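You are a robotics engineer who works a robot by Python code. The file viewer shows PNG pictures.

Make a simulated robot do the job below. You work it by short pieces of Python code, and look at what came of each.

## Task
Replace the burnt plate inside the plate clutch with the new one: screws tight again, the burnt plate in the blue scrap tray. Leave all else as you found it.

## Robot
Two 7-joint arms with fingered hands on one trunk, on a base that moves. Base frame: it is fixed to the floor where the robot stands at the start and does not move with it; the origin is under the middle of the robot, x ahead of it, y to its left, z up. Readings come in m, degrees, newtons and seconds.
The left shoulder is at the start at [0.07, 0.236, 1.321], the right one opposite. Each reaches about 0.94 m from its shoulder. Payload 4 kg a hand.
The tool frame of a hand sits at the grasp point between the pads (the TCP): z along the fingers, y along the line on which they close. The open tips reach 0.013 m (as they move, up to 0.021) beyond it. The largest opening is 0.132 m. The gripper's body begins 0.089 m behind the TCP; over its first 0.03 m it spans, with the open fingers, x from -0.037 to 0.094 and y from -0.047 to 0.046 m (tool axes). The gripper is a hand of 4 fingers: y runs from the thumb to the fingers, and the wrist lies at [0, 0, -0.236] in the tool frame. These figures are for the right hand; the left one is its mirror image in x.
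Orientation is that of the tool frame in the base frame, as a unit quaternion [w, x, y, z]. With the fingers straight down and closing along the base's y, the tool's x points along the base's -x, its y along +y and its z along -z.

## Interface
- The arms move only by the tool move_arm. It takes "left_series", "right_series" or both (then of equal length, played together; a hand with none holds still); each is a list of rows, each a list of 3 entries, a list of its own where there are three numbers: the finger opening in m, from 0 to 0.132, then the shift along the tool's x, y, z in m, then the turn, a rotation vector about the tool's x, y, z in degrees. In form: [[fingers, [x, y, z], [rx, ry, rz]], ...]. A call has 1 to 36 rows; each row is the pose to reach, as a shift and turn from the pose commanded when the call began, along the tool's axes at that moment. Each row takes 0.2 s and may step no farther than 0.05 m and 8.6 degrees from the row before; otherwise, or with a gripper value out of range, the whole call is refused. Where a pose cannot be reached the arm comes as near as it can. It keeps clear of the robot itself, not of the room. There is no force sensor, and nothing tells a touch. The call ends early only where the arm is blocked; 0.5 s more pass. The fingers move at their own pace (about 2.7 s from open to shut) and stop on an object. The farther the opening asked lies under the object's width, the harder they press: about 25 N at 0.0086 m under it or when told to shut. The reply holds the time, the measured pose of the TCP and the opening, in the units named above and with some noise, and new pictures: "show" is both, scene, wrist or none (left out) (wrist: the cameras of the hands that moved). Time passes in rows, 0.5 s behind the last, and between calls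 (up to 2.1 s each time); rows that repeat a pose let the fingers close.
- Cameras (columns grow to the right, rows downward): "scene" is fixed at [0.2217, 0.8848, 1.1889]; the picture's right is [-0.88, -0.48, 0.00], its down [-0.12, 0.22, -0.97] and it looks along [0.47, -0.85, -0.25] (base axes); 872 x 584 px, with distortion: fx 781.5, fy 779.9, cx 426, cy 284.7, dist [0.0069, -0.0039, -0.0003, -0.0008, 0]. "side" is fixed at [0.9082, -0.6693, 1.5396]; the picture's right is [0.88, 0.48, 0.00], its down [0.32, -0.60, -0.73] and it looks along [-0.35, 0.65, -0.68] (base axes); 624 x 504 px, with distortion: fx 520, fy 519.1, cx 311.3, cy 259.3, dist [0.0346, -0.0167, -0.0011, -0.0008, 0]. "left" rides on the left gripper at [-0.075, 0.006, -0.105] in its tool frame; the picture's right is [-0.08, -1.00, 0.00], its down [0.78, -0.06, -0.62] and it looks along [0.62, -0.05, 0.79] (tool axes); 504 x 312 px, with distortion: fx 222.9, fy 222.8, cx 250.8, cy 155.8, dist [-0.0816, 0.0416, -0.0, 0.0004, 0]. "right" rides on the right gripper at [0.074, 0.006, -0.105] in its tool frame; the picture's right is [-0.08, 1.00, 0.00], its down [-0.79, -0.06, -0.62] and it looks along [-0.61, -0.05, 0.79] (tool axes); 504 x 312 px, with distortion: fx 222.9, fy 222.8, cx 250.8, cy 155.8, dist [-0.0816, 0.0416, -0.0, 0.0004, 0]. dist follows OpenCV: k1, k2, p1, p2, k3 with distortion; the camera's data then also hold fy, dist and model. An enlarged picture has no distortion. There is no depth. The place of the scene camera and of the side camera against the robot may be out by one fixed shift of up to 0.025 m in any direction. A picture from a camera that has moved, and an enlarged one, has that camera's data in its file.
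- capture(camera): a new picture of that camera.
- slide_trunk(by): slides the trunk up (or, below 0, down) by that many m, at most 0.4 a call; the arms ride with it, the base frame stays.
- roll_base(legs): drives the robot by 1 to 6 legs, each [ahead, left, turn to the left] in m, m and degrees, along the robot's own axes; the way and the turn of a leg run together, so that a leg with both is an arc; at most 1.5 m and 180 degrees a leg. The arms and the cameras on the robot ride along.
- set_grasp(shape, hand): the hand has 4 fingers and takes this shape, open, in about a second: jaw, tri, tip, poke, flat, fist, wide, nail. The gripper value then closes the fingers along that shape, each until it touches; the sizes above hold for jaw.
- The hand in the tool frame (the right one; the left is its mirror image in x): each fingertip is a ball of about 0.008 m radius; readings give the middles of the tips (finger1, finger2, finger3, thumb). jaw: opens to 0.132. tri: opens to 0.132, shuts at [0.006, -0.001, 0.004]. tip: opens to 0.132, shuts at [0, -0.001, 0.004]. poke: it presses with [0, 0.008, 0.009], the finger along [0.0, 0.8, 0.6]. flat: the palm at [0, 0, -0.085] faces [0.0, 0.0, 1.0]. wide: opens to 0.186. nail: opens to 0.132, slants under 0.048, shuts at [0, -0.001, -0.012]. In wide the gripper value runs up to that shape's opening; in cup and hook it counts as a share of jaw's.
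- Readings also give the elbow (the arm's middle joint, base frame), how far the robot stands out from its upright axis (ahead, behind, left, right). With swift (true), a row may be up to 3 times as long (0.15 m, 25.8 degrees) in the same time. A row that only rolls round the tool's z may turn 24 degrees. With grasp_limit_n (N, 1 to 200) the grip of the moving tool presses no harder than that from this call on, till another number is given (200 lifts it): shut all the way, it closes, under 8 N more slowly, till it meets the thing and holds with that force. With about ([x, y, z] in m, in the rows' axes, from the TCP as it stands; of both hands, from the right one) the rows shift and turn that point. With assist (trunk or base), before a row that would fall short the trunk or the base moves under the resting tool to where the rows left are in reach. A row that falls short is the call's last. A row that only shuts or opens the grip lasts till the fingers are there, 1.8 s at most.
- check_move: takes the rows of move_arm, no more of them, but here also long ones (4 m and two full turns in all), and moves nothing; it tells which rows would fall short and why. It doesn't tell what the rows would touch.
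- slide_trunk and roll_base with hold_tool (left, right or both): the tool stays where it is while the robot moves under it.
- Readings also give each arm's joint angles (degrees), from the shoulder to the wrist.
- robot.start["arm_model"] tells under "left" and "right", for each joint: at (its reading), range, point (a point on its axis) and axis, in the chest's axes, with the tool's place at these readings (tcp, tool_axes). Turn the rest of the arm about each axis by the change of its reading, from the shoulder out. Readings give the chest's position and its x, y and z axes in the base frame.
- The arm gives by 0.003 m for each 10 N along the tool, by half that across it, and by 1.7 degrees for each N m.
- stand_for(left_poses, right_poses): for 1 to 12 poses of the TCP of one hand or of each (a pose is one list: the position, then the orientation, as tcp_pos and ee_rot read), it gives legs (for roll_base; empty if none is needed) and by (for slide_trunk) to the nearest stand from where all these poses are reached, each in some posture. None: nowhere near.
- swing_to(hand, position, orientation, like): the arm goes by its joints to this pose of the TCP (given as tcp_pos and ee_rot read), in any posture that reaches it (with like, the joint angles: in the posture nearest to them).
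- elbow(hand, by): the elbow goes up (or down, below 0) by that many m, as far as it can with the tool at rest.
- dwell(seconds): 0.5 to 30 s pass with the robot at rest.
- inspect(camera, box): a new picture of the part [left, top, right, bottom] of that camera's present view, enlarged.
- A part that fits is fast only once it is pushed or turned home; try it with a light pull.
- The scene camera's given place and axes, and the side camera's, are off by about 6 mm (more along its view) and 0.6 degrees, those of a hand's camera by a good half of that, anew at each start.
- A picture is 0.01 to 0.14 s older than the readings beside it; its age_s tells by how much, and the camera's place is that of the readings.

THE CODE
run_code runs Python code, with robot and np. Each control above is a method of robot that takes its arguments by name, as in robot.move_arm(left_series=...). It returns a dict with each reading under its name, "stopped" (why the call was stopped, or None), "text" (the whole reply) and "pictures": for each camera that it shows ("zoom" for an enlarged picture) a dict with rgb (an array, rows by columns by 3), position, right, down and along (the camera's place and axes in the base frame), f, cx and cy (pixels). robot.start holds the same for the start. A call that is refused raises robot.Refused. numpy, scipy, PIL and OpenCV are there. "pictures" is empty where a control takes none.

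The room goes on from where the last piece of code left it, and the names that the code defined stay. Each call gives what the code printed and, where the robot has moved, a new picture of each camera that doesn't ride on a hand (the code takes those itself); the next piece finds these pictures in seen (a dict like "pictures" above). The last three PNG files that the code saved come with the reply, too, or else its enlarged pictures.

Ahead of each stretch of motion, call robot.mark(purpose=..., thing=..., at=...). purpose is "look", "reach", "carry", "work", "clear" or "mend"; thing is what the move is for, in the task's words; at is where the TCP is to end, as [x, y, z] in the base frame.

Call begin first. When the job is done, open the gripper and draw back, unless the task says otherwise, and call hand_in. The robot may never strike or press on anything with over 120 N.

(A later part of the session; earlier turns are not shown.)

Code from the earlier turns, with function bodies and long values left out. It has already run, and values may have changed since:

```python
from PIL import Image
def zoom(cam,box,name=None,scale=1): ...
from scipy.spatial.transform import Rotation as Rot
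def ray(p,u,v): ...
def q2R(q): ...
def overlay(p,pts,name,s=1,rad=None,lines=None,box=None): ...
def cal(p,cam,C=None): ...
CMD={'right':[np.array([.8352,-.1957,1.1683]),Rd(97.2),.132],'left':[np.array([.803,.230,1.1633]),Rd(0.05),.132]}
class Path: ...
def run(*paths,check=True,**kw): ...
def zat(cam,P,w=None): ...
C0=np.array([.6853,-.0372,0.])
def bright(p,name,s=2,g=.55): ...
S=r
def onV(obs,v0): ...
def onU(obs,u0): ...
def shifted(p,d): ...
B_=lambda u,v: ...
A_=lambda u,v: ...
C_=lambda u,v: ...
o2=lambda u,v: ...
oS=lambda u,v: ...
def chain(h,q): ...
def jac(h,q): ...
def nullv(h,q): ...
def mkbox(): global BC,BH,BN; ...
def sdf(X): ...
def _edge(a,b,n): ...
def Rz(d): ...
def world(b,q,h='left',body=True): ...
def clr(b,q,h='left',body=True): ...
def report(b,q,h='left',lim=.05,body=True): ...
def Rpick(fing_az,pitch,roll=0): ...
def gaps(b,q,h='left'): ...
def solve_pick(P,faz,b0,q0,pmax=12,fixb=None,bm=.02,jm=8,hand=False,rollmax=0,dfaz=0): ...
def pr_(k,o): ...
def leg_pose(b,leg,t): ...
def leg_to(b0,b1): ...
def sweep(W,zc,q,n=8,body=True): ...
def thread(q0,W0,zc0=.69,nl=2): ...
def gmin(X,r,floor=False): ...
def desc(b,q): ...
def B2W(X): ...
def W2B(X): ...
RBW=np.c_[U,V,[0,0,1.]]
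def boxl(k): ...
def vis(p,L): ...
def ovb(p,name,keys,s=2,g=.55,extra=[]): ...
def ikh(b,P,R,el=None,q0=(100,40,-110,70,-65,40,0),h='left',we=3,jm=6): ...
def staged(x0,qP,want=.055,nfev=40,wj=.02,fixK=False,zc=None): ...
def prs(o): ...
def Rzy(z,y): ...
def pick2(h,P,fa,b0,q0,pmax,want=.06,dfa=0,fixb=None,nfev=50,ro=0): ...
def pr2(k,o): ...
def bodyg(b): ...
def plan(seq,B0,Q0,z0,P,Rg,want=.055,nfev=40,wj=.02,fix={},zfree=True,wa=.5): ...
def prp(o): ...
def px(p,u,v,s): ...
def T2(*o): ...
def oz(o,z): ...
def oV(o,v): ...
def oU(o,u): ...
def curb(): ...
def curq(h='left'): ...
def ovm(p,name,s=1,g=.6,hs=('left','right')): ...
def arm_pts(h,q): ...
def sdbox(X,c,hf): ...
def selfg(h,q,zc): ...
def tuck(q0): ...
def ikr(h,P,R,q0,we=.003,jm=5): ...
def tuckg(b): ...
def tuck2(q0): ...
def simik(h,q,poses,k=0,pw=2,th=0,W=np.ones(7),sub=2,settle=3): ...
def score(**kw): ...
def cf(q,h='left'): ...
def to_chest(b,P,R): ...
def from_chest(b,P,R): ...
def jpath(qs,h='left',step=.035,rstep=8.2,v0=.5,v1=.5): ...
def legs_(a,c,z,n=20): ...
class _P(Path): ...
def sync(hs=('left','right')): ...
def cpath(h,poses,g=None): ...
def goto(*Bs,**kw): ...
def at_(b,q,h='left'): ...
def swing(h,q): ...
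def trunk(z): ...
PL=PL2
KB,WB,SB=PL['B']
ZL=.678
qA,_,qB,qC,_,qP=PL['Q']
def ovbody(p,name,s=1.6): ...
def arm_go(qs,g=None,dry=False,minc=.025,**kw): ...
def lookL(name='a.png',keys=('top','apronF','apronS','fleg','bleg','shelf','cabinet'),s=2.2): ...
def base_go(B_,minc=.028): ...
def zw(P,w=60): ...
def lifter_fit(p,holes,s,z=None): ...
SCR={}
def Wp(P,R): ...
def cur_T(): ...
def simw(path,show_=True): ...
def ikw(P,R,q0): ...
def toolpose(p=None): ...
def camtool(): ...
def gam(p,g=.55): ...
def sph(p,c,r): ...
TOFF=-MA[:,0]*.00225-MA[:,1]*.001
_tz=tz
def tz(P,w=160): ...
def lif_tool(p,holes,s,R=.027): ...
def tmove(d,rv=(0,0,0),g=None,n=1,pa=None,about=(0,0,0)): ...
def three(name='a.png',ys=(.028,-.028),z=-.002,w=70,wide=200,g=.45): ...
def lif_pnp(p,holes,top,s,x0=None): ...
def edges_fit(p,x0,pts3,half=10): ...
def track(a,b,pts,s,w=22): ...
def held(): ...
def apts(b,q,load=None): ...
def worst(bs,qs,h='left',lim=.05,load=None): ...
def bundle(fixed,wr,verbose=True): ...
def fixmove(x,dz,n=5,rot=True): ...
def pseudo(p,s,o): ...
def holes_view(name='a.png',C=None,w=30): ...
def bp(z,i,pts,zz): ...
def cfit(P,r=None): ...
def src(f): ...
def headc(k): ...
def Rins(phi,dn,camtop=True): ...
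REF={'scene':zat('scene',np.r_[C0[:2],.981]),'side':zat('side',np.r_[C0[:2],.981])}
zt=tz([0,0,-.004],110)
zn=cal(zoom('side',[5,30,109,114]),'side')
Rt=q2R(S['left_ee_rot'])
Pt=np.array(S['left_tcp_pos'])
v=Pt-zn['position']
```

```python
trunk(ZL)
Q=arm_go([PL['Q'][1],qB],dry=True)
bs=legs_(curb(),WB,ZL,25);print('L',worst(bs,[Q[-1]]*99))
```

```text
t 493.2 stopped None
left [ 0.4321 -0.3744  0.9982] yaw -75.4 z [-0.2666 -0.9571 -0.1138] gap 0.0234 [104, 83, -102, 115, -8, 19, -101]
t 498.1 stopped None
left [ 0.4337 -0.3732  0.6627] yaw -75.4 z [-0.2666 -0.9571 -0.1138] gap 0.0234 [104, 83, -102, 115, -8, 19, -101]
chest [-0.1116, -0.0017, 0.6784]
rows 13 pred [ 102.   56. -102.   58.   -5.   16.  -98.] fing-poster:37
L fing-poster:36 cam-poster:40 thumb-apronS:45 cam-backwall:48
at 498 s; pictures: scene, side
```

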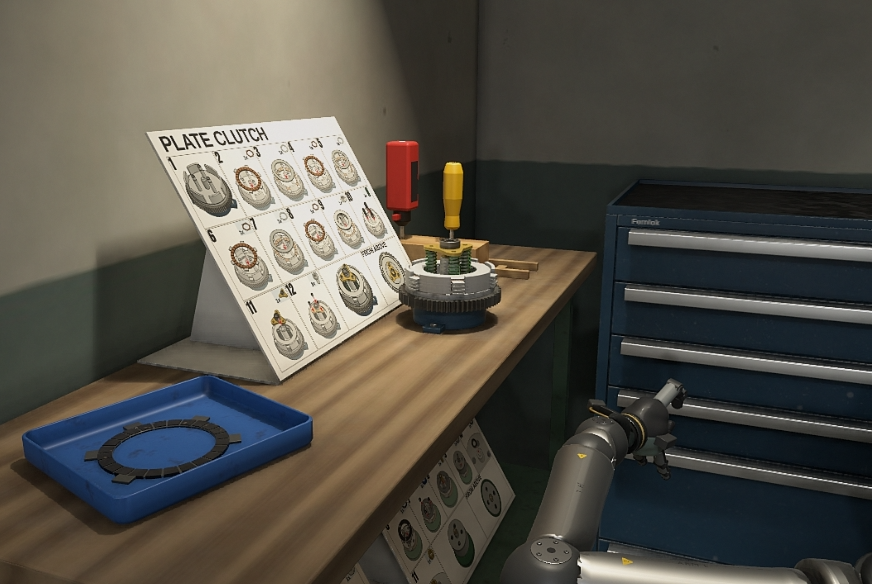

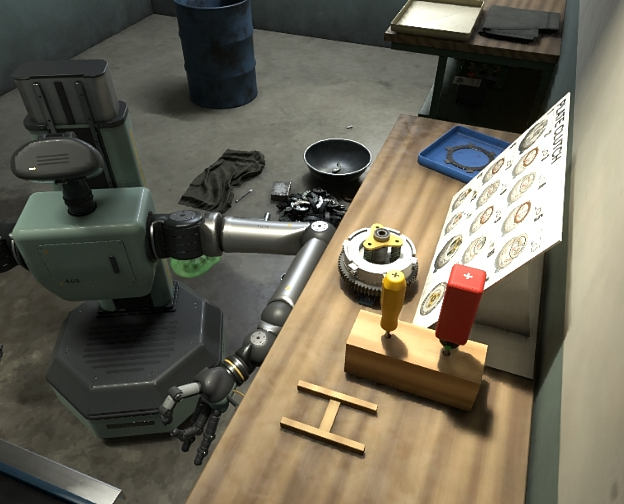

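```python
arm_go([PL['Q'][1],qB])
base_go(WB)
Q=arm_go([qC],dry=True)
bs=legs_(curb(),(0.389,-0.327,-94.5),ZL,25);print('L',worst(bs,[Q[-1]]*99),'body',min(bodyg(b).min() for b in bs))
```

```text
rows 13 pred [ 102.   56. -102.   58.   -5.   16.  -98.] fing-poster:37
t 501.2 stopped None
left [ 0.7605 -0.4621  0.7039] yaw -53.6 z [ 0.3036 -0.9495 -0.0791] gap 0.0234 [100, 56, -100, 58, -6, 16, -99]
 rows 13 reading-cmd mm [-2.4 -1.1 -0.4]
 now fing-poster:39
L fing-poster:39 thumb-apronS:41 cam-poster:43 cam-backwall:49 w5-apronS:49 | R  | body 0.040
t 503.8 stopped None
left [ 0.9324 -0.9352  0.7072] yaw -67.3 z [ 0.0758 -0.9941 -0.078 ] gap 0.0234 [100, 56, -100, 58, -6, 16, -99]
right [-0.1919 -0.5034  0.2137] yaw -67.8 z [ 0.0156  0.0232 -0.9996] gap 0.0208 [85, 136, -131, 138, -55, -27, -10]
base [  0.1559  -0.3069 -76.35     0.6802] err [ 1.3 -2.1 -0.1]
 now cam-backwall:48 body 0.038
rows 18 pred [  97.   47. -127.   52.  -54.   36. -105.] fa-fleg:42
L cam-backwall:35 ua-poster:41 fa-fleg:42 ua-bleg:43 el-bleg:44 wr-backwall:47 body 0.02419361027440553
at 504 s; pictures: scene, side
```

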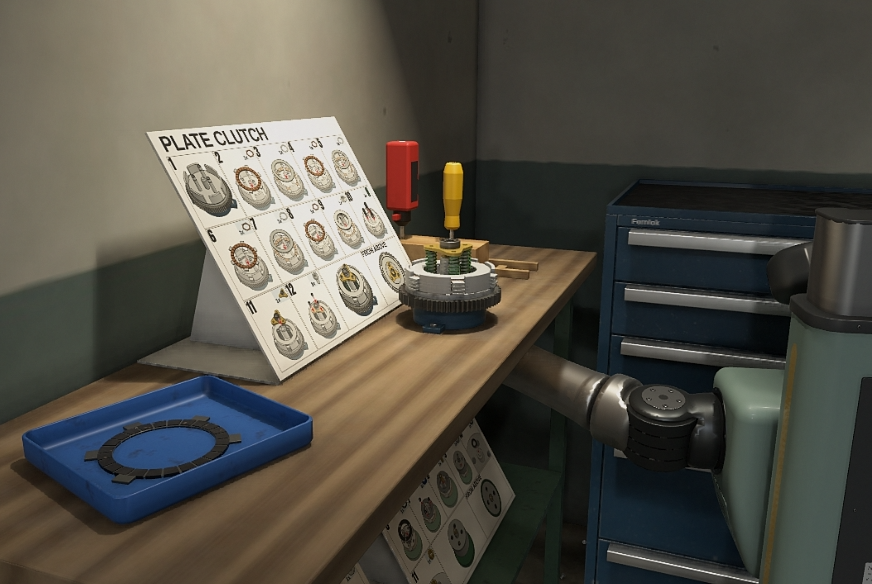

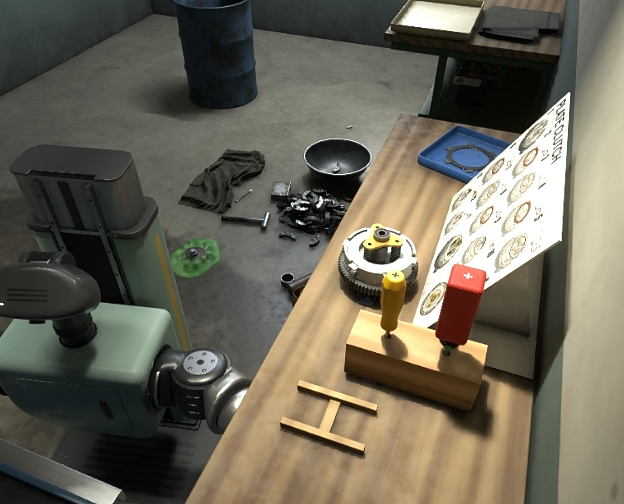

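```python
arm_go([qC])
base_go((0.388,-0.326,-95.2))
w=lookL('a.png')
```

```text
rows 18 pred [  97.   47. -127.   52.  -54.   36. -105.] fa-fleg:42
t 508.5 stopped None
left [ 0.8613 -0.7246  0.3067] yaw -7.2 z [-0.1891 -0.2262 -0.9556] gap 0.0234 [97, 46, -127, 52, -54, 36, -105]
 rows 18 reading-cmd mm [ 0.2 -2.6 -0.4]
 now fa-fleg:41
L fa-fleg:41 ua-poster:45 cam-backwall:46 thumb-sidewall:47 ua-bleg:49 | R  | body 0.023
t 510.5 stopped None
left [ 0.9184 -0.9077  0.3049] yaw -26.2 z [-0.2542 -0.1497 -0.9555] gap 0.0234 [97, 47, -127, 52, -54, 36, -105]
right [-0.0075 -0.3566  0.2122] yaw -86.8 z [ 0.022   0.0204 -0.9995] gap 0.0208 [85, 136, -131, 138, -55, -27, -10]
base [  0.387   -0.3266 -95.55     0.6794] err [-1.  -0.6 -0.4]
 now thumb-sidewall:45 body 0.023
Traceback (most recent call last):
  File "code311", line 4, in <module>
    w=lookL('a.png')
  File "code263", line 9, in lookL
    w=cal(cap('left'),'left');ovb(w,name,keys,s=s);return w
                              ~~~^^^^^^^^^^^^^^^^^
  File "code227", line 20, in ovb
    overlay(q,[],name,s,lines=vis(p,sum([boxl(k) for k in keys],[])+extra))
                                         ~~~~^^^
  File "code227", line 5, in boxl
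    a,b=np.array(BOX[k]);a=np.maximum(a,[-.3,-1.116,0]);b=np.minimum(b,[.962,.6,1.2]);L=[]
                 ~~~^^^
KeyError: 'apronF'
at 510 s; pictures: scene, side
```

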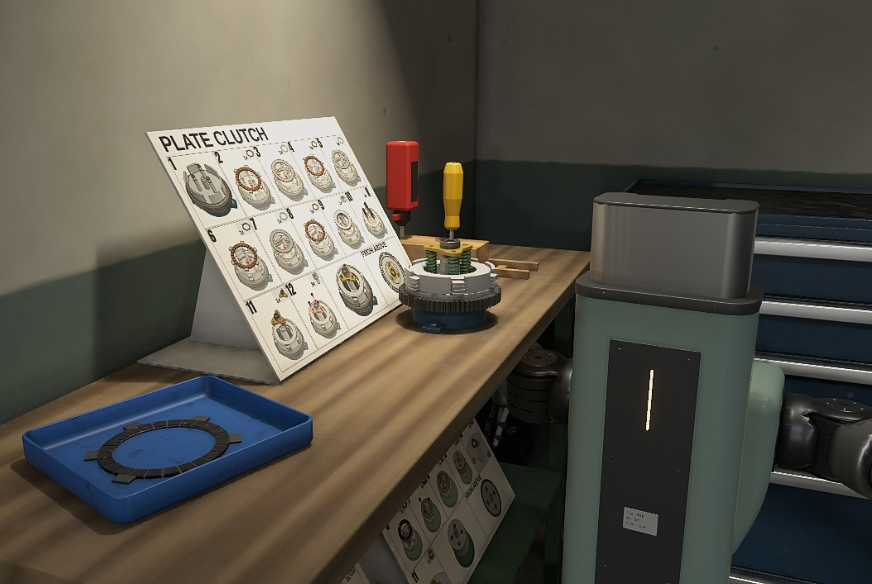

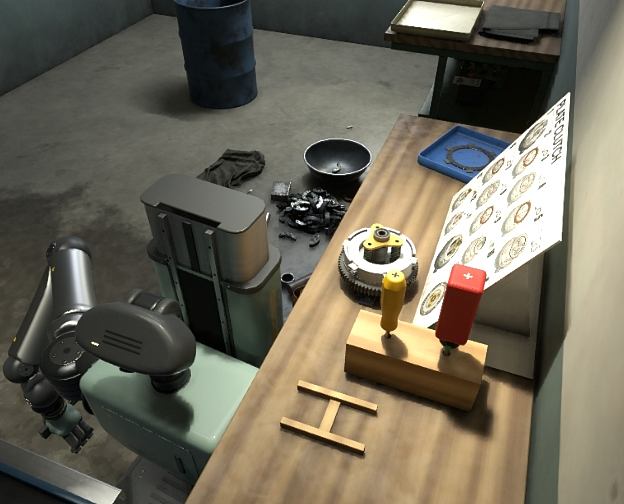

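```python
w=lookL('a.png',keys=('fleg','bleg','shelf','cabinet'))
im=Image.new('RGB',(1500,620));SV1={}
for i,k in enumerate(SCR):
    z=zw(headc(k)[0],50);SV1[k]=z;im.paste(Image.fromarray(gam(z,.5)['rgb'][:310,127:377]).resize((500,620),Image.BICUBIC),(500*i,0))
im.save('b.png')
Hc,d=headc('s2');print(W2B(CMD['left'][0]))
for via in ([(0.79,-0.975,0.17)],[(0.76,-0.95,0.17)],[(0.72,-0.93,0.17)],[(0.72,-0.93,0.2),(0.65,-0.88,0.1)]):
  for pt in (-4,-6):
    Pw,Rw=Wp(np.r_[Hc[:2],.035],Rpick(-23,pt))
    pa=Path('left').curve([B2W(np.array(v))[0] for v in via],Pw,Rw,step=.04).to(Pw-[0,0,.035],step=.01)
    Q=simw(pa);print('   end',worst([curb()],[Q[-1]]))
```

```text
[ 0.7983 -1.015   0.3049]
rows 16 pred [  68.   30. -131.   65.  -32.   -1. -155.] thumb-cabinet:14 ua-fleg:19 cam-cabinet:33 palm-cabinet:34 wr-cabinet:42 cam-sidewall:44 w5-cabinet:46
   end thumb-cabinet:14 ua-fleg:19 cam-cabinet:34 palm-cabinet:34 wr-cabinet:42 w5-cabinet:46
rows 16 pred [  68.   31. -131.   67.  -29.   -3. -155.] thumb-cabinet:15 ua-fleg:24 cam-cabinet:35 palm-cabinet:35 wr-cabinet:45 cam-sidewall:45 ua-poster:47
   end thumb-cabinet:15 ua-fleg:24 cam-cabinet:35 palm-cabinet:35 wr-cabinet:45
rows 16 pred [  68.   30. -131.   65.  -32.   -1. -155.] thumb-cabinet:14 ua-fleg:19 cam-cabinet:33 palm-cabinet:34 wr-cabinet:42 w5-cabinet:46 ua-poster:47 cam-sidewall:47
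   end thumb-cabinet:14 ua-fleg:19 cam-cabinet:34 palm-cabinet:34 wr-cabinet:42 w5-cabinet:46
rows 16 pred [  68.   31. -131.   67.  -29.   -3. -155.] thumb-cabinet:15 ua-fleg:24 cam-cabinet:35 palm-cabinet:35 wr-cabinet:45 ua-poster:45 ua-bleg:47 el-bleg:48 cam-sidewall:48
   end thumb-cabinet:15 ua-fleg:24 cam-cabinet:35 palm-cabinet:35 wr-cabinet:45
rows 16 pred [  68.   30. -131.   65.  -32.   -1. -155.] thumb-cabinet:14 ua-fleg:19 cam-cabinet:33 palm-cabinet:34 wr-cabinet:42 w5-cabinet:46 ua-poster:46 ua-bleg:47 el-bleg:47 cam-sidewall:48
   end thumb-cabinet:14 ua-fleg:19 cam-cabinet:34 palm-cabinet:34 wr-cabinet:42 w5-cabinet:46
rows 16 pred [  68.   31. -131.   67.  -29.   -3. -155.] thumb-cabinet:15 ua-fleg:23 cam-cabinet:35 palm-cabinet:35 el-bleg:43 ua-bleg:44 ua-poster:44 wr-cabinet:45 cam-sidewall:48
   end thumb-cabinet:15 ua-fleg:23 cam-cabinet:35 palm-cabinet:35 wr-cabinet:45
rows 16 pred [  68.   30. -131.   65.  -32.   -1. -155.] thumb-cabinet:14 ua-fleg:19 cam-cabinet:33 palm-cabinet:34 el-bleg:41 wr-cabinet:42 ua-bleg:42 ua-poster:44 w5-cabinet:46 cam-sidewall:49
   end thumb-cabinet:14 ua-fleg:19 cam-cabinet:34 palm-cabinet:34 wr-cabinet:42 w5-cabinet:46
rows 16 pred [  68.   31. -131.   67.  -29.   -3. -155.] thumb-cabinet:15 ua-fleg:23 cam-cabinet:35 palm-cabinet:35 el-bleg:37 ua-bleg:40 ua-poster:42 wr-cabinet:45
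   end thumb-cabinet:15 ua-fleg:23 cam-cabinet:35 palm-cabinet:35 wr-cabinet:45
at 510 s; pictures: a.png, b.png
```

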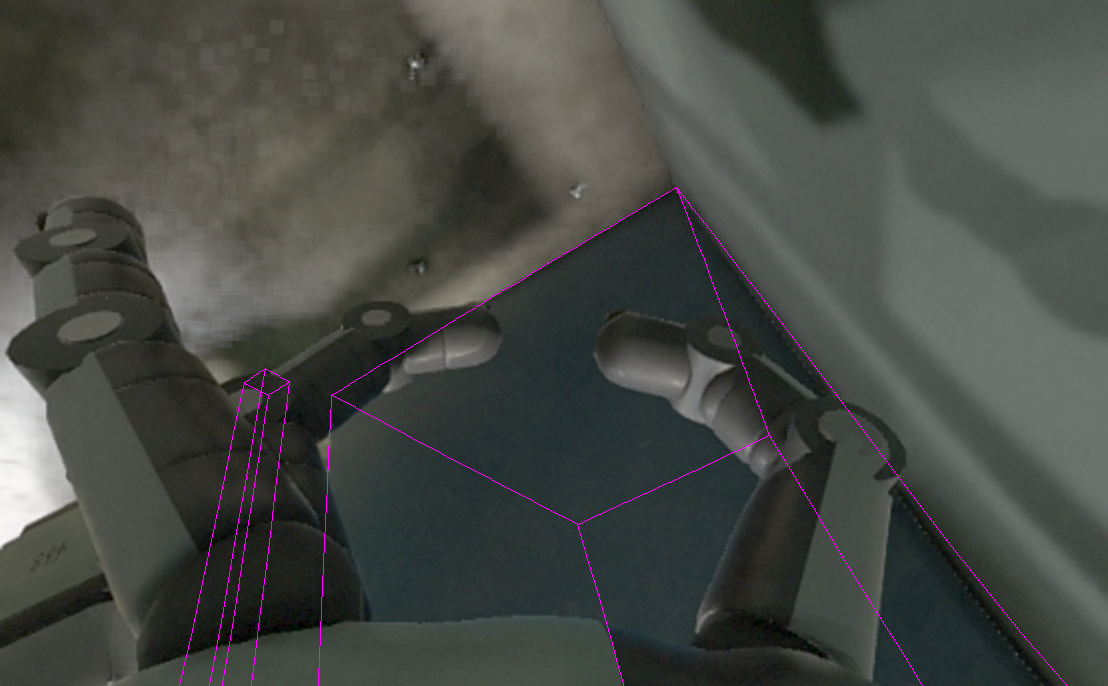

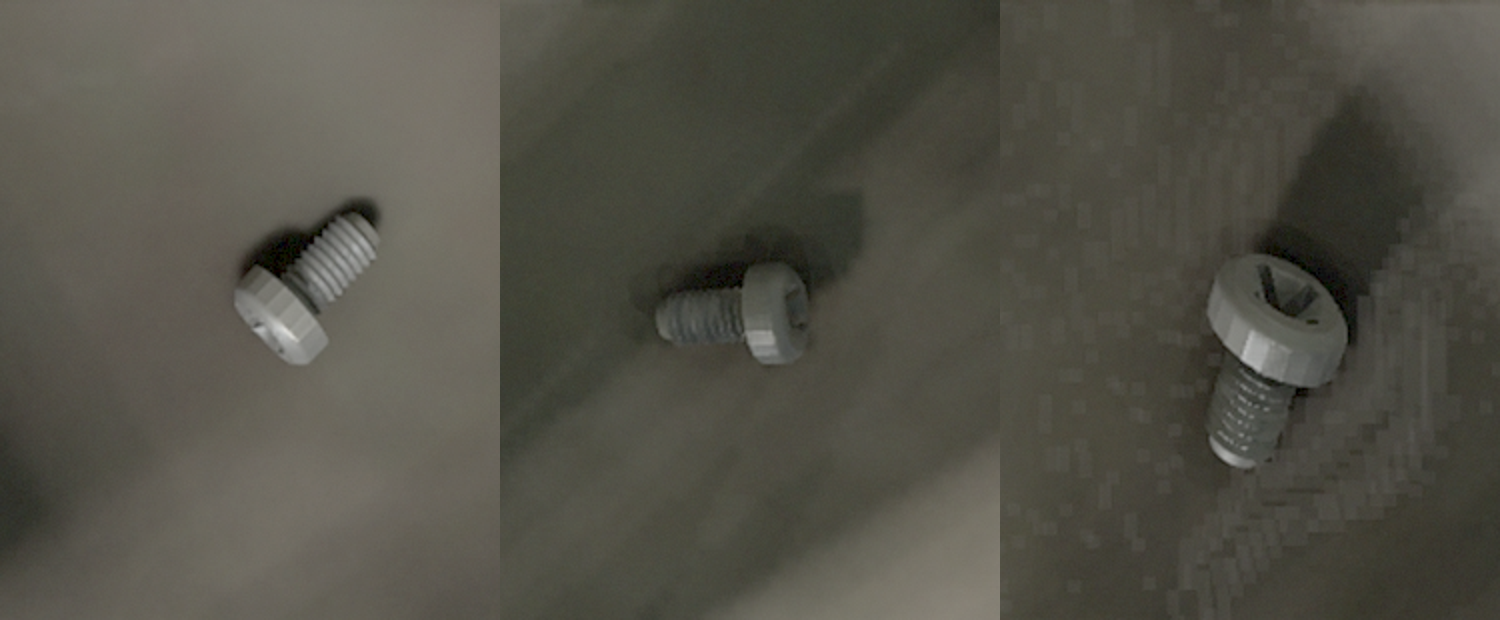

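```python
robot.mark(purpose='reach',thing='screw on the floor',at=B2W(np.r_[Hc[:2],.003])[0].tolist())
Pw,Rw=Wp(np.r_[Hc[:2]+[.004,0],.04],Rpick(-23,-6))
pa=Path('left').curve([B2W(np.array((0.76,-0.95,0.17)))[0]],Pw,Rw,step=.04)
Q=simw(pa)
run(pa);print(worst([curb()],[curq()]),W2B(np.array(S['left_tcp_pos'])))
zt=tz([0,0,.03],200);bright(zt,'a.png',2.6,.5)
z=zw(Hc,50);bright(z,'b.png',2.4,.5)
```

```text
rows 12 pred [  73.   36. -130.   76.  -33.   -5. -154.] thumb-cabinet:19 ua-fleg:34 cam-cabinet:39 palm-cabinet:39 ua-poster:45 ua-bleg:47 cam-sidewall:47 el-bleg:47 wr-cabinet:49
t 513.4 stopped None
left [ 0.7433 -0.7779  0.0399] yaw -106.0 z [-0.0266 -0.0975 -0.9949] gap 0.0234 [74, 35, -132, 76, -32, -5, -154]
 rows 12 reading-cmd mm [-0.5  1.  -0.1]
thumb-cabinet:18 ua-fleg:32 cam-cabinet:38 palm-cabinet:38 wr-cabinet:48 [ 0.6407 -0.8644  0.0399]
at 513 s; pictures: scene, side, a.png, b.png
```

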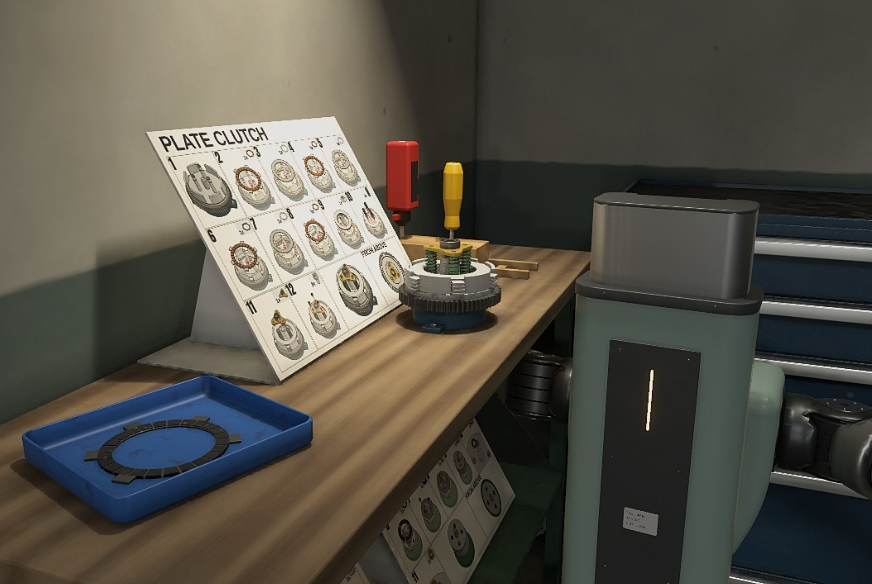

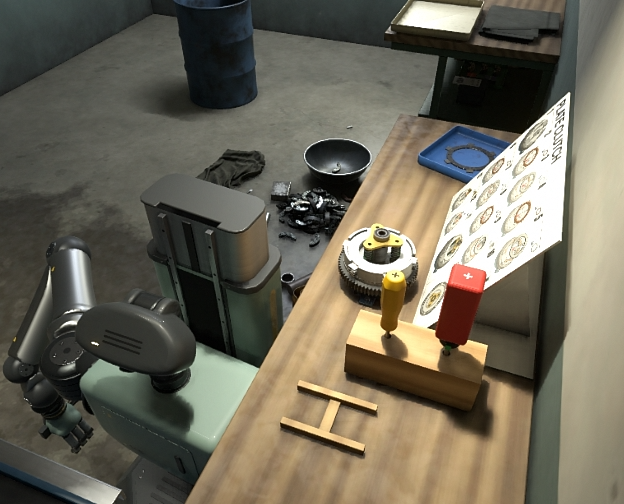

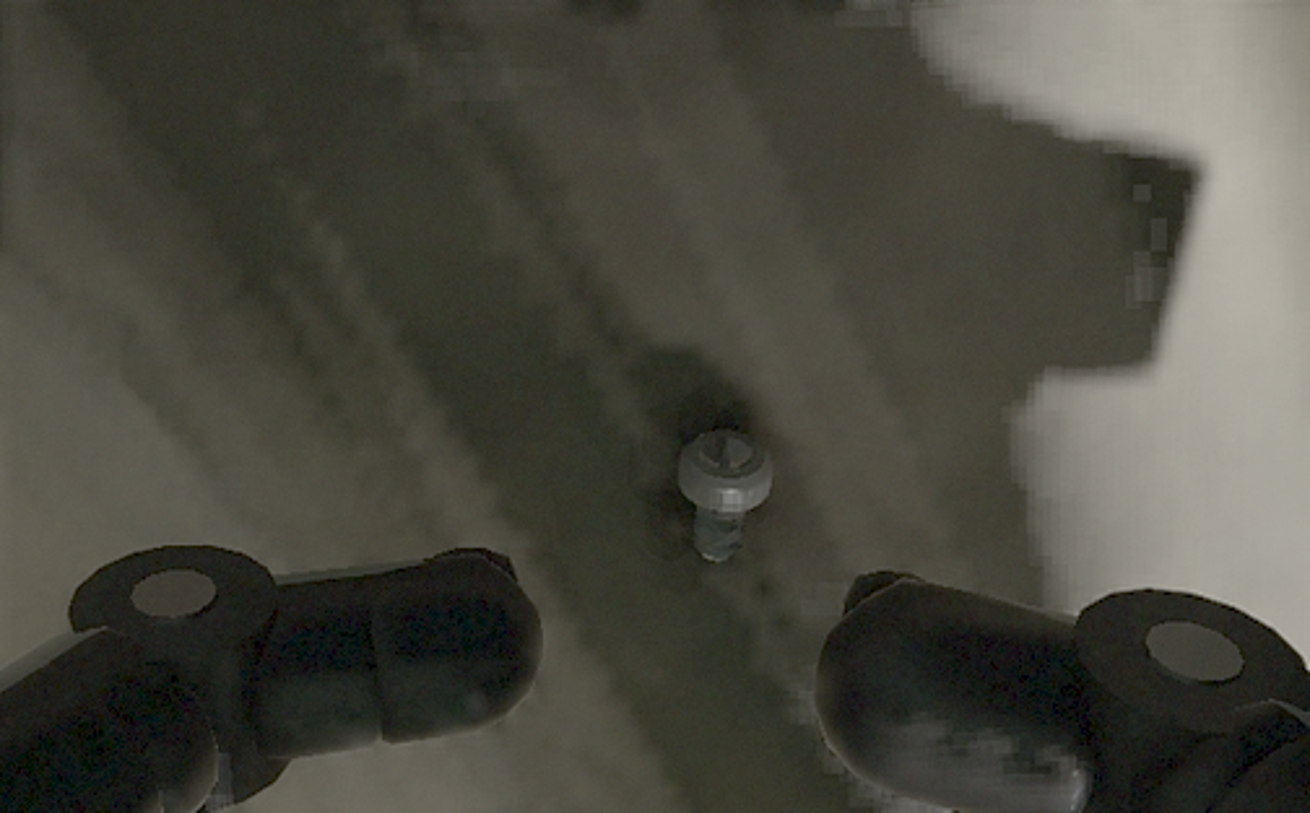

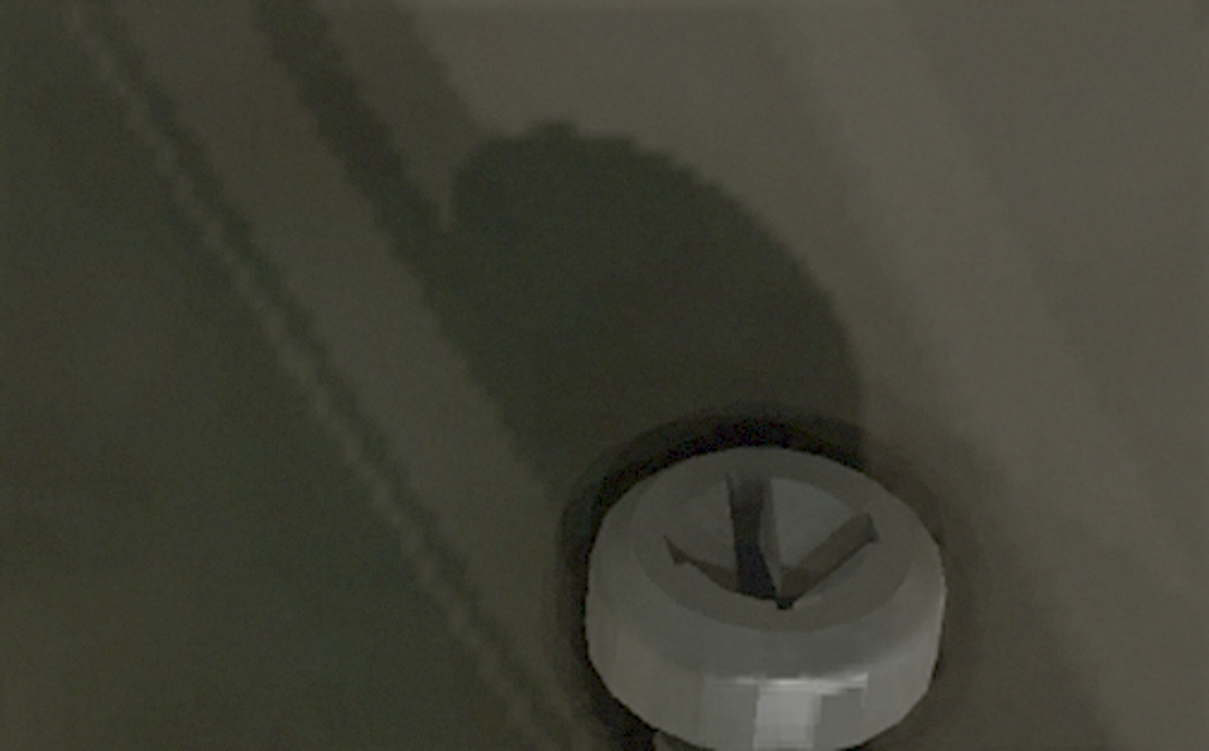

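```python
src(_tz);print(TOFF)
def scw(H,d):
    d=np.array(d,float);d/=np.linalg.norm(d);a=np.cross(d,[0,1,.01]);a/=np.linalg.norm(a);b=np.cross(d,a);t=np.linspace(0,2*np.pi,49)[:,None]
    return [H+d*s+r*(a*np.cos(t)+b*np.sin(t)) for s,r in ((0,.0042),(.0009,.0054),(.0037,.0054),(.0140,.0028),(.0147,.0021))]
def tool(): return np.array(S['left_tcp_pos'],float),q2R(S['left_ee_rot'])
Pt,Rt=tool()
o,dr=ray(zt,(725+.5)/2.6-.5,(470+.5)/2.6-.5)
up=Rt.T@[0,0,1];t=(.0057-Pt[2]-up@o)/(up@dr);Hc_t=o+dr*t;print('head centre in tool',Hc_t)
z=tz(Hc_t+[.003,0,0],34);d_t=Rt.T@RBW@headc('s2')[1];print(d_t)
overlay(gam(z,.45),[],'a.png',2.8,lines=scw(Hc_t-d_t*.00185,d_t));bright(z,'b.png',2.8,.45)
```

```text
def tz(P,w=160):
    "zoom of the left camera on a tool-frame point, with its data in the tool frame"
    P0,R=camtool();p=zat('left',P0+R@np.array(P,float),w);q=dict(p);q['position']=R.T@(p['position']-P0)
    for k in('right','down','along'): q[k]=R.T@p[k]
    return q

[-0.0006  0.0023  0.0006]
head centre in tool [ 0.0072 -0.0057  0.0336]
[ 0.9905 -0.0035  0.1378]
at 513 s; pictures: a.png, b.png
```

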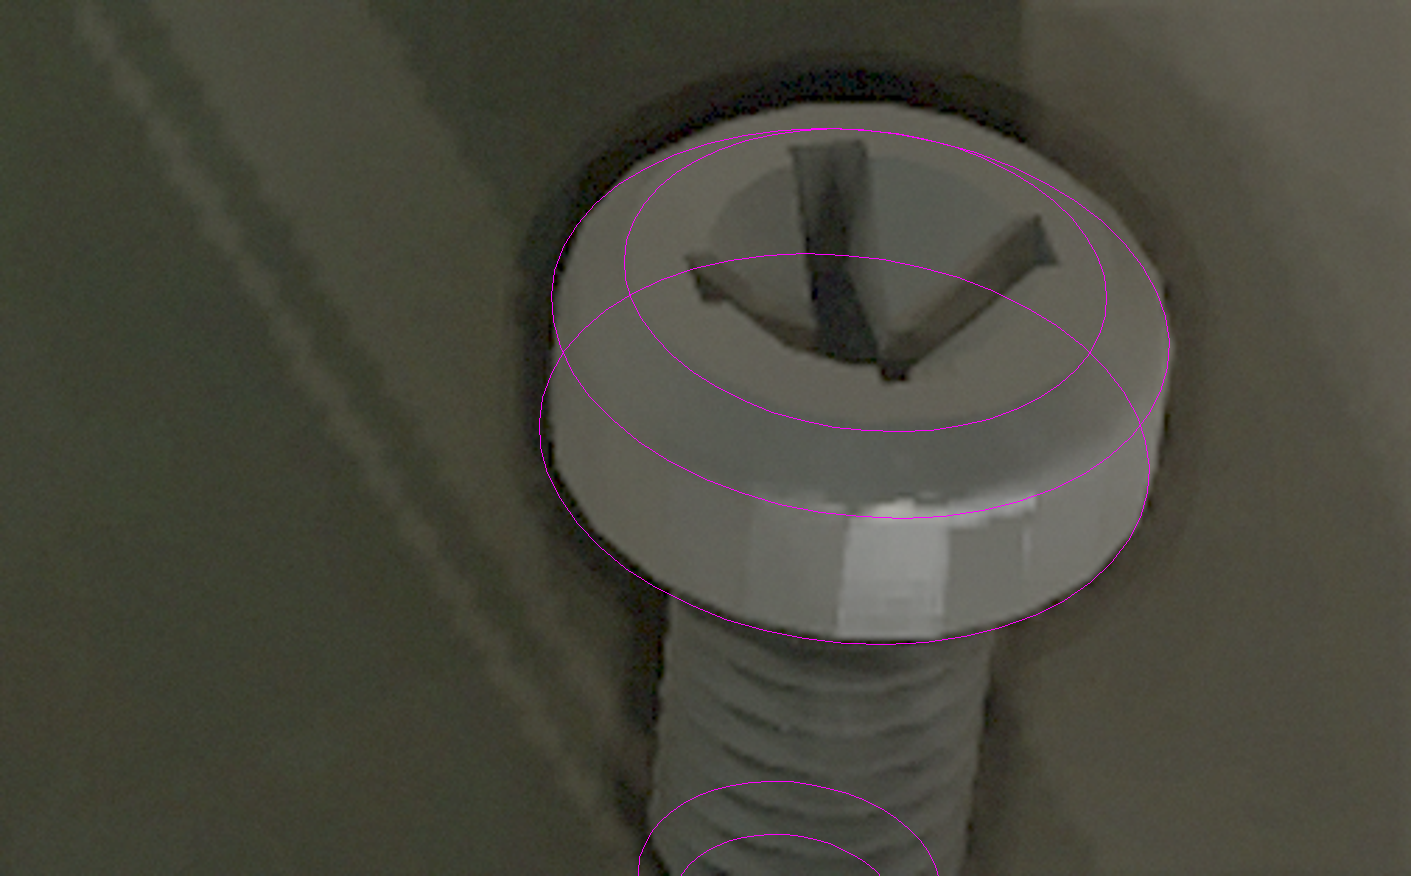

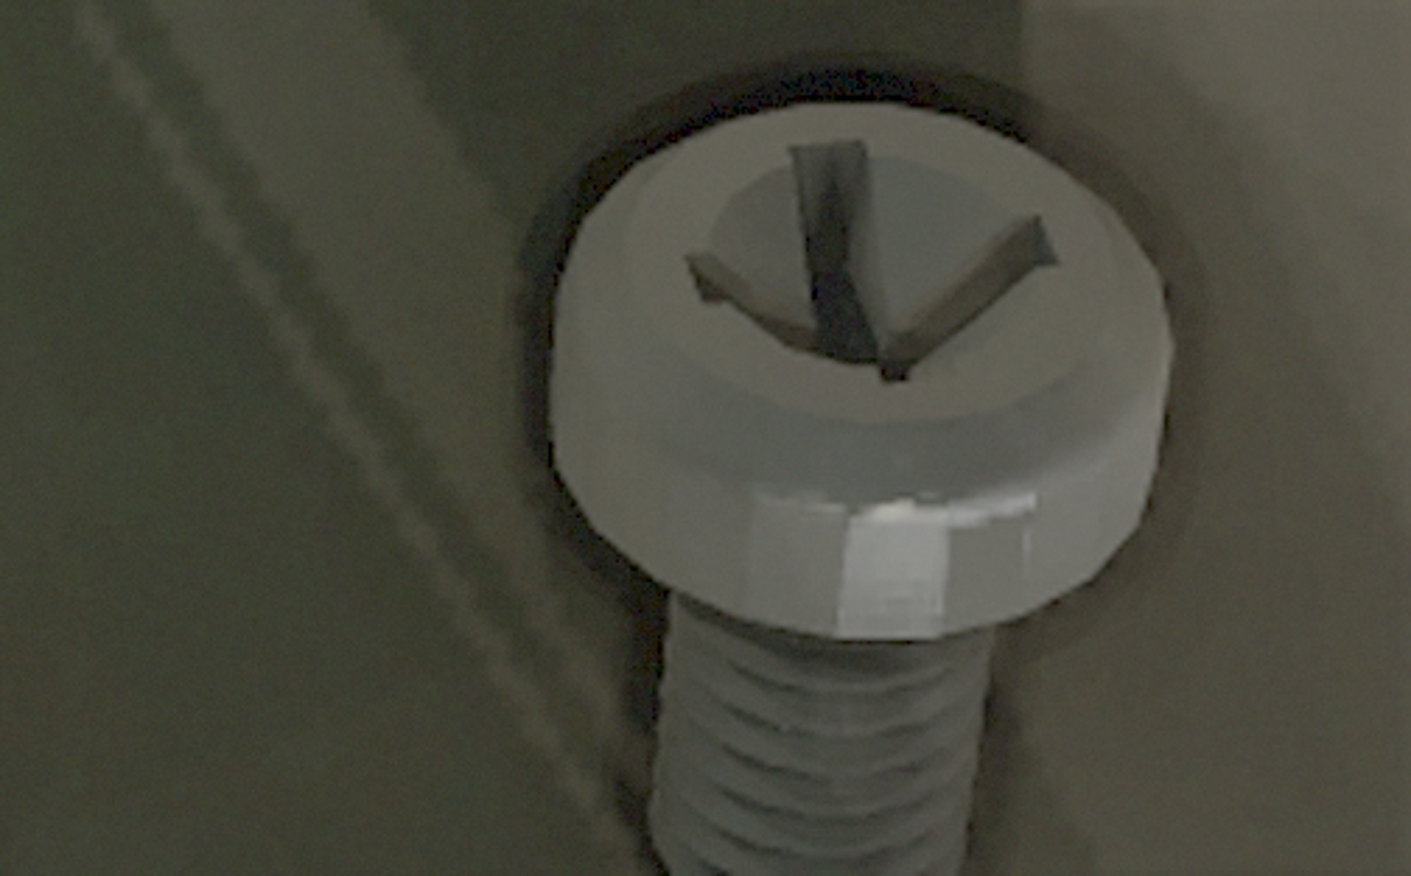

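```python
def scw(H,d):
    d=np.array(d,float);d/=np.linalg.norm(d);a=np.cross(d,[0,1,.01]);a/=np.linalg.norm(a);b=np.cross(d,a);t=np.linspace(0,2*np.pi,49)[:,None]
    return [H+d*s+r*(a*np.cos(t)+b*np.sin(t)) for s,r in ((-.0003,.0043),(.0008,.00545),(.0037,.00545),(.0140,.0029),(.0147,.0022))]
Pc,Rc,_=CMD['left']
HW=Pc+Rc@Hc_t   # head centre in commanded coordinates
goal=HW-Rc@np.array([-.0003,-.0006,-.0057]);print(goal,HW)
pa=Path('left').curve([goal+[0,0,.022]],goal+[0,0,.006],n=5,v0=.8,v1=.4)
simw(Path('left').to(goal,step=.01))
run(pa);print(worst([curb()],[curq()]),W2B(np.array(S['left_tcp_pos'])),S['left_fingertips'])
Pc,Rc,_=CMD['left'];Hc_t=Rc.T@(HW-Pc);d_t=Rot.from_euler('z',-3,degrees=True).apply(d_t);print(Hc_t)
z=tz(Hc_t+[.003,0,0],90);overlay(gam(z,.45),[],'a.png',2.8,lines=scw(Hc_t-d_t*.00185,d_t)+[sph(z,np.array(S['left_fingertips'][i]),.008) for i in (1,3)])
```

```text
[ 0.7398 -0.7743  0.0001] [ 0.7393 -0.7738  0.0058]
rows 5 pred [  68.   32. -131.   68.  -30.   -4. -155.] thumb-cabinet:15 ua-fleg:25 cam-cabinet:35 palm-cabinet:35 wr-cabinet:45
t 514.8 stopped None
left [ 0.7407 -0.7744  0.0078] yaw -106.0 z [-0.0277 -0.096  -0.995 ] gap 0.0234 [69, 32, -132, 70, -30, -4, -154]
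 rows 5 reading-cmd mm [ 0.9 -0.1  1.7]
thumb-cabinet:15 ua-fleg:26 cam-cabinet:35 palm-cabinet:35 wr-cabinet:45 [ 0.6386 -0.8606  0.0078] [[-0.0238, 0.1017, -0.0113], [-0.0005, 0.0203, -0.0113], [0.0228, 0.1029, -0.012], [0.0001, -0.0215, -0.0127]]
[ 0.0003 -0.0006  0.0003]
at 515 s; pictures: scene, side, a.png
```

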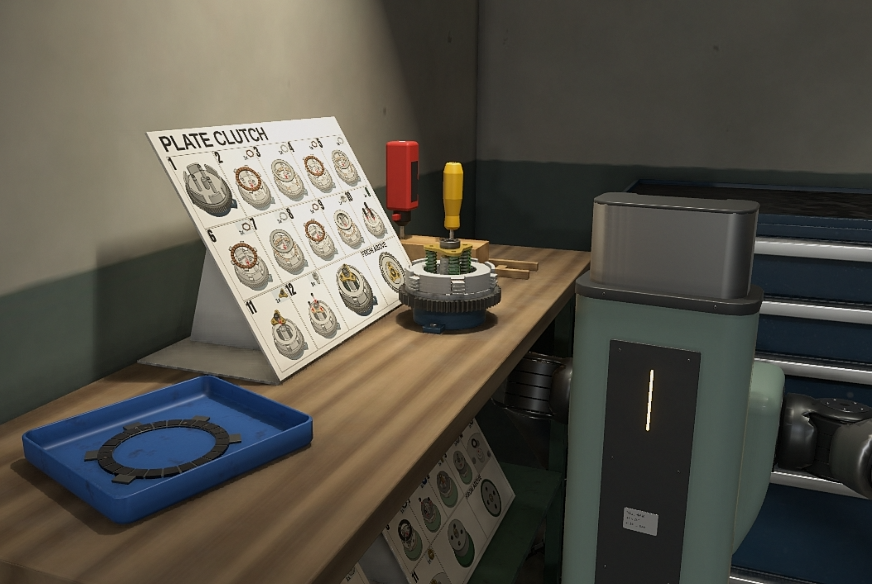

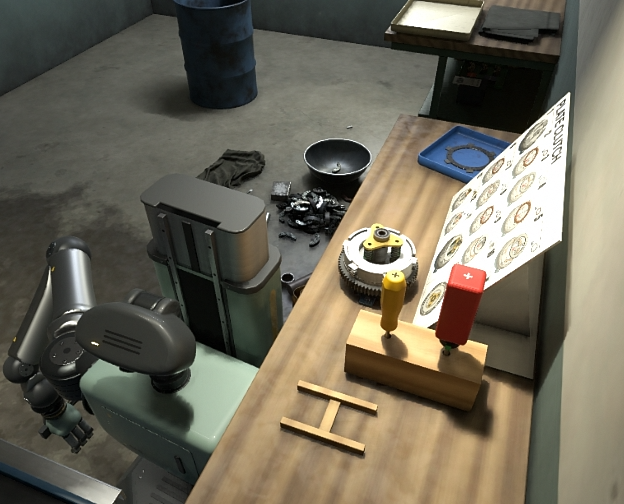

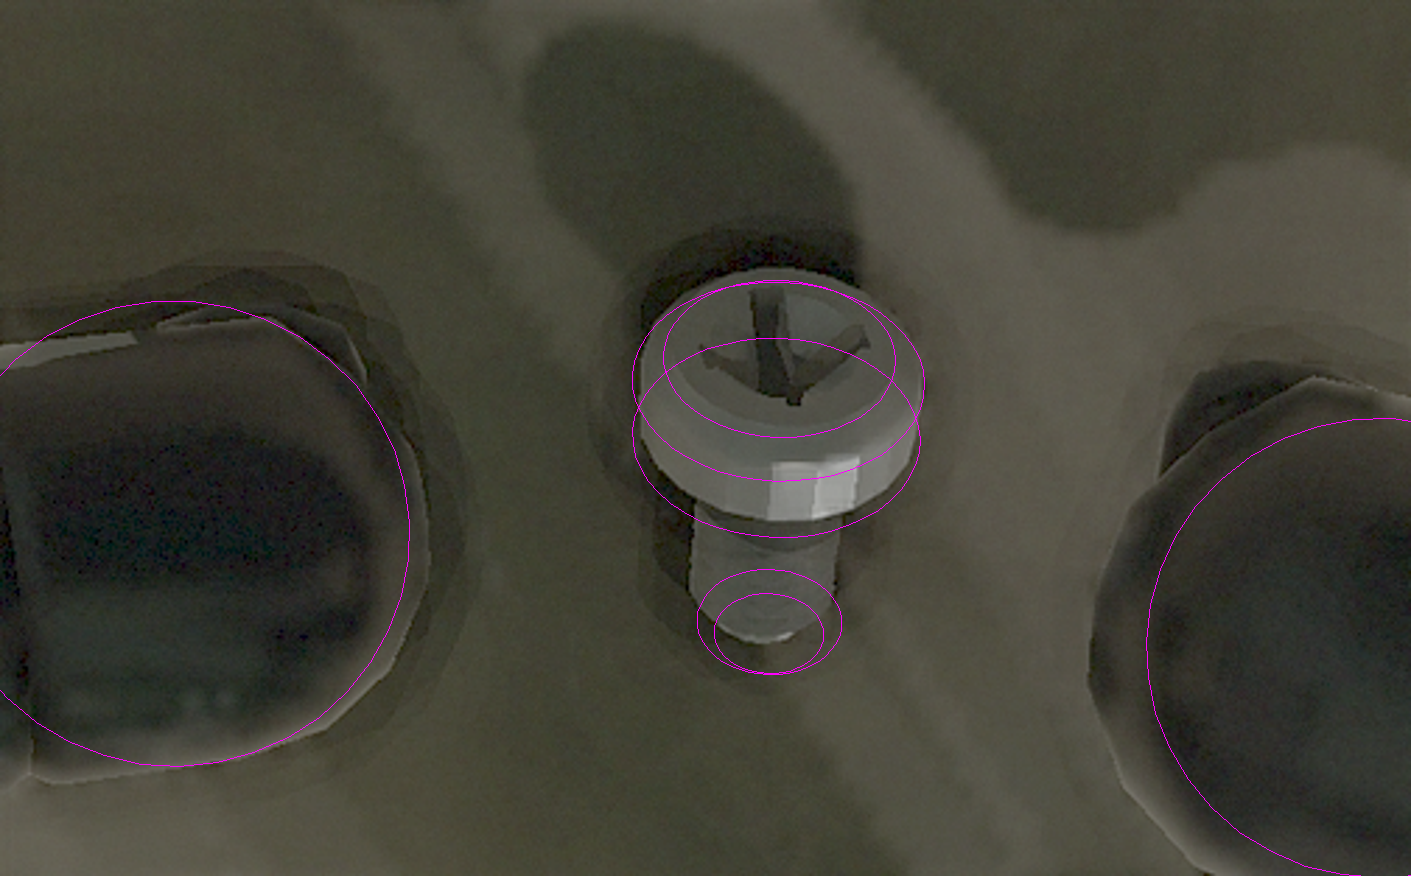

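```python
Pc,Rc,_=CMD['left'];goal=Pc+Rc@np.array([.0002,-.0004,0]);goal[2]=-.0027
run(Path('left').to(goal+[0,0,.003],n=1).to(goal,n=1))
print(S['left_fingertips'])
z=tz([0.002,0,-.004],90);bright(z,'a.png',2.6,.45)
```

```text
t 515.6 stopped None
left [ 0.7392 -0.7739 -0.002 ] yaw -105.9 z [-0.0276 -0.096  -0.995 ] gap 0.0234 [68, 32, -132, 68, -29, -3, -154]
 rows 2 reading-cmd mm [-0.3  0.1  0.7]
[[-0.0238, 0.1017, -0.0113], [-0.0005, 0.0203, -0.0113], [0.0228, 0.1029, -0.012], [0.0001, -0.0215, -0.0127]]
at 516 s; pictures: scene, side, a.png
```

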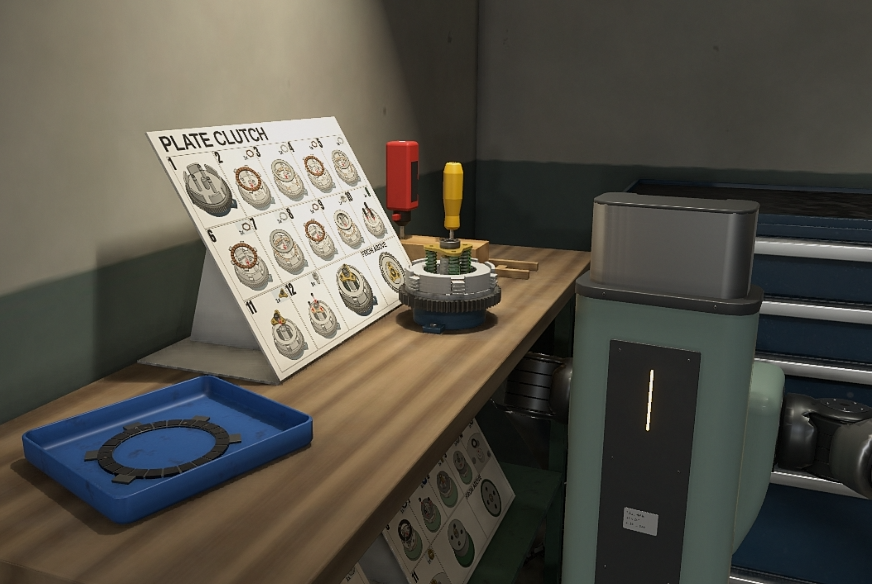

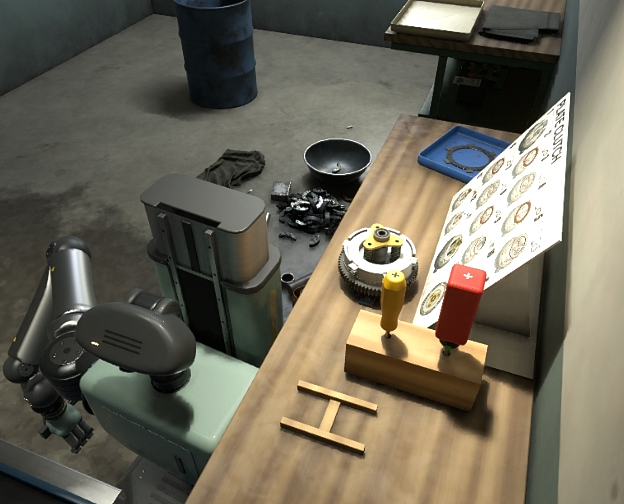

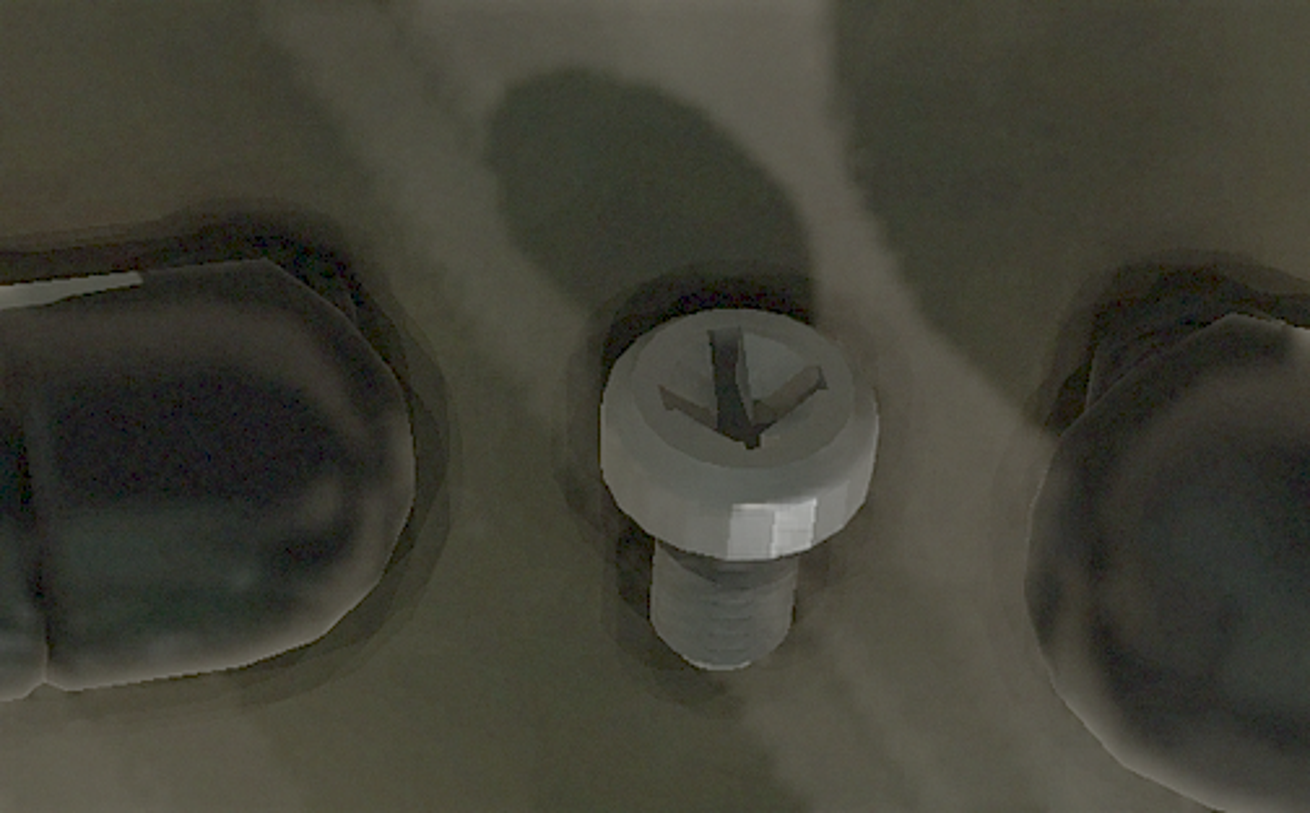

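```python
run(Path('left').grip(0.,2),grasp_limit_n=5)
print(S['left_fingertips'])
z=tz([0.002,0,-.004],70);bright(z,'a.png',2.6,.45)
```

```text
t 517.3 stopped None
left [ 0.7413 -0.7746 -0.002 ] yaw -105.8 z [-0.0192 -0.0971 -0.9951] gap 0.0039 [68, 31, -132, 68, -29, -4, -154]
 rows 2 reading-cmd mm [ 1.8 -0.6  0.7]
[[-0.0226, 0.0946, -0.0056], [-0.0002, 0.0097, -0.0107], [0.0238, 0.0993, -0.0088], [0.0001, -0.0132, -0.0128]]
at 517 s; pictures: scene, side, a.png
```

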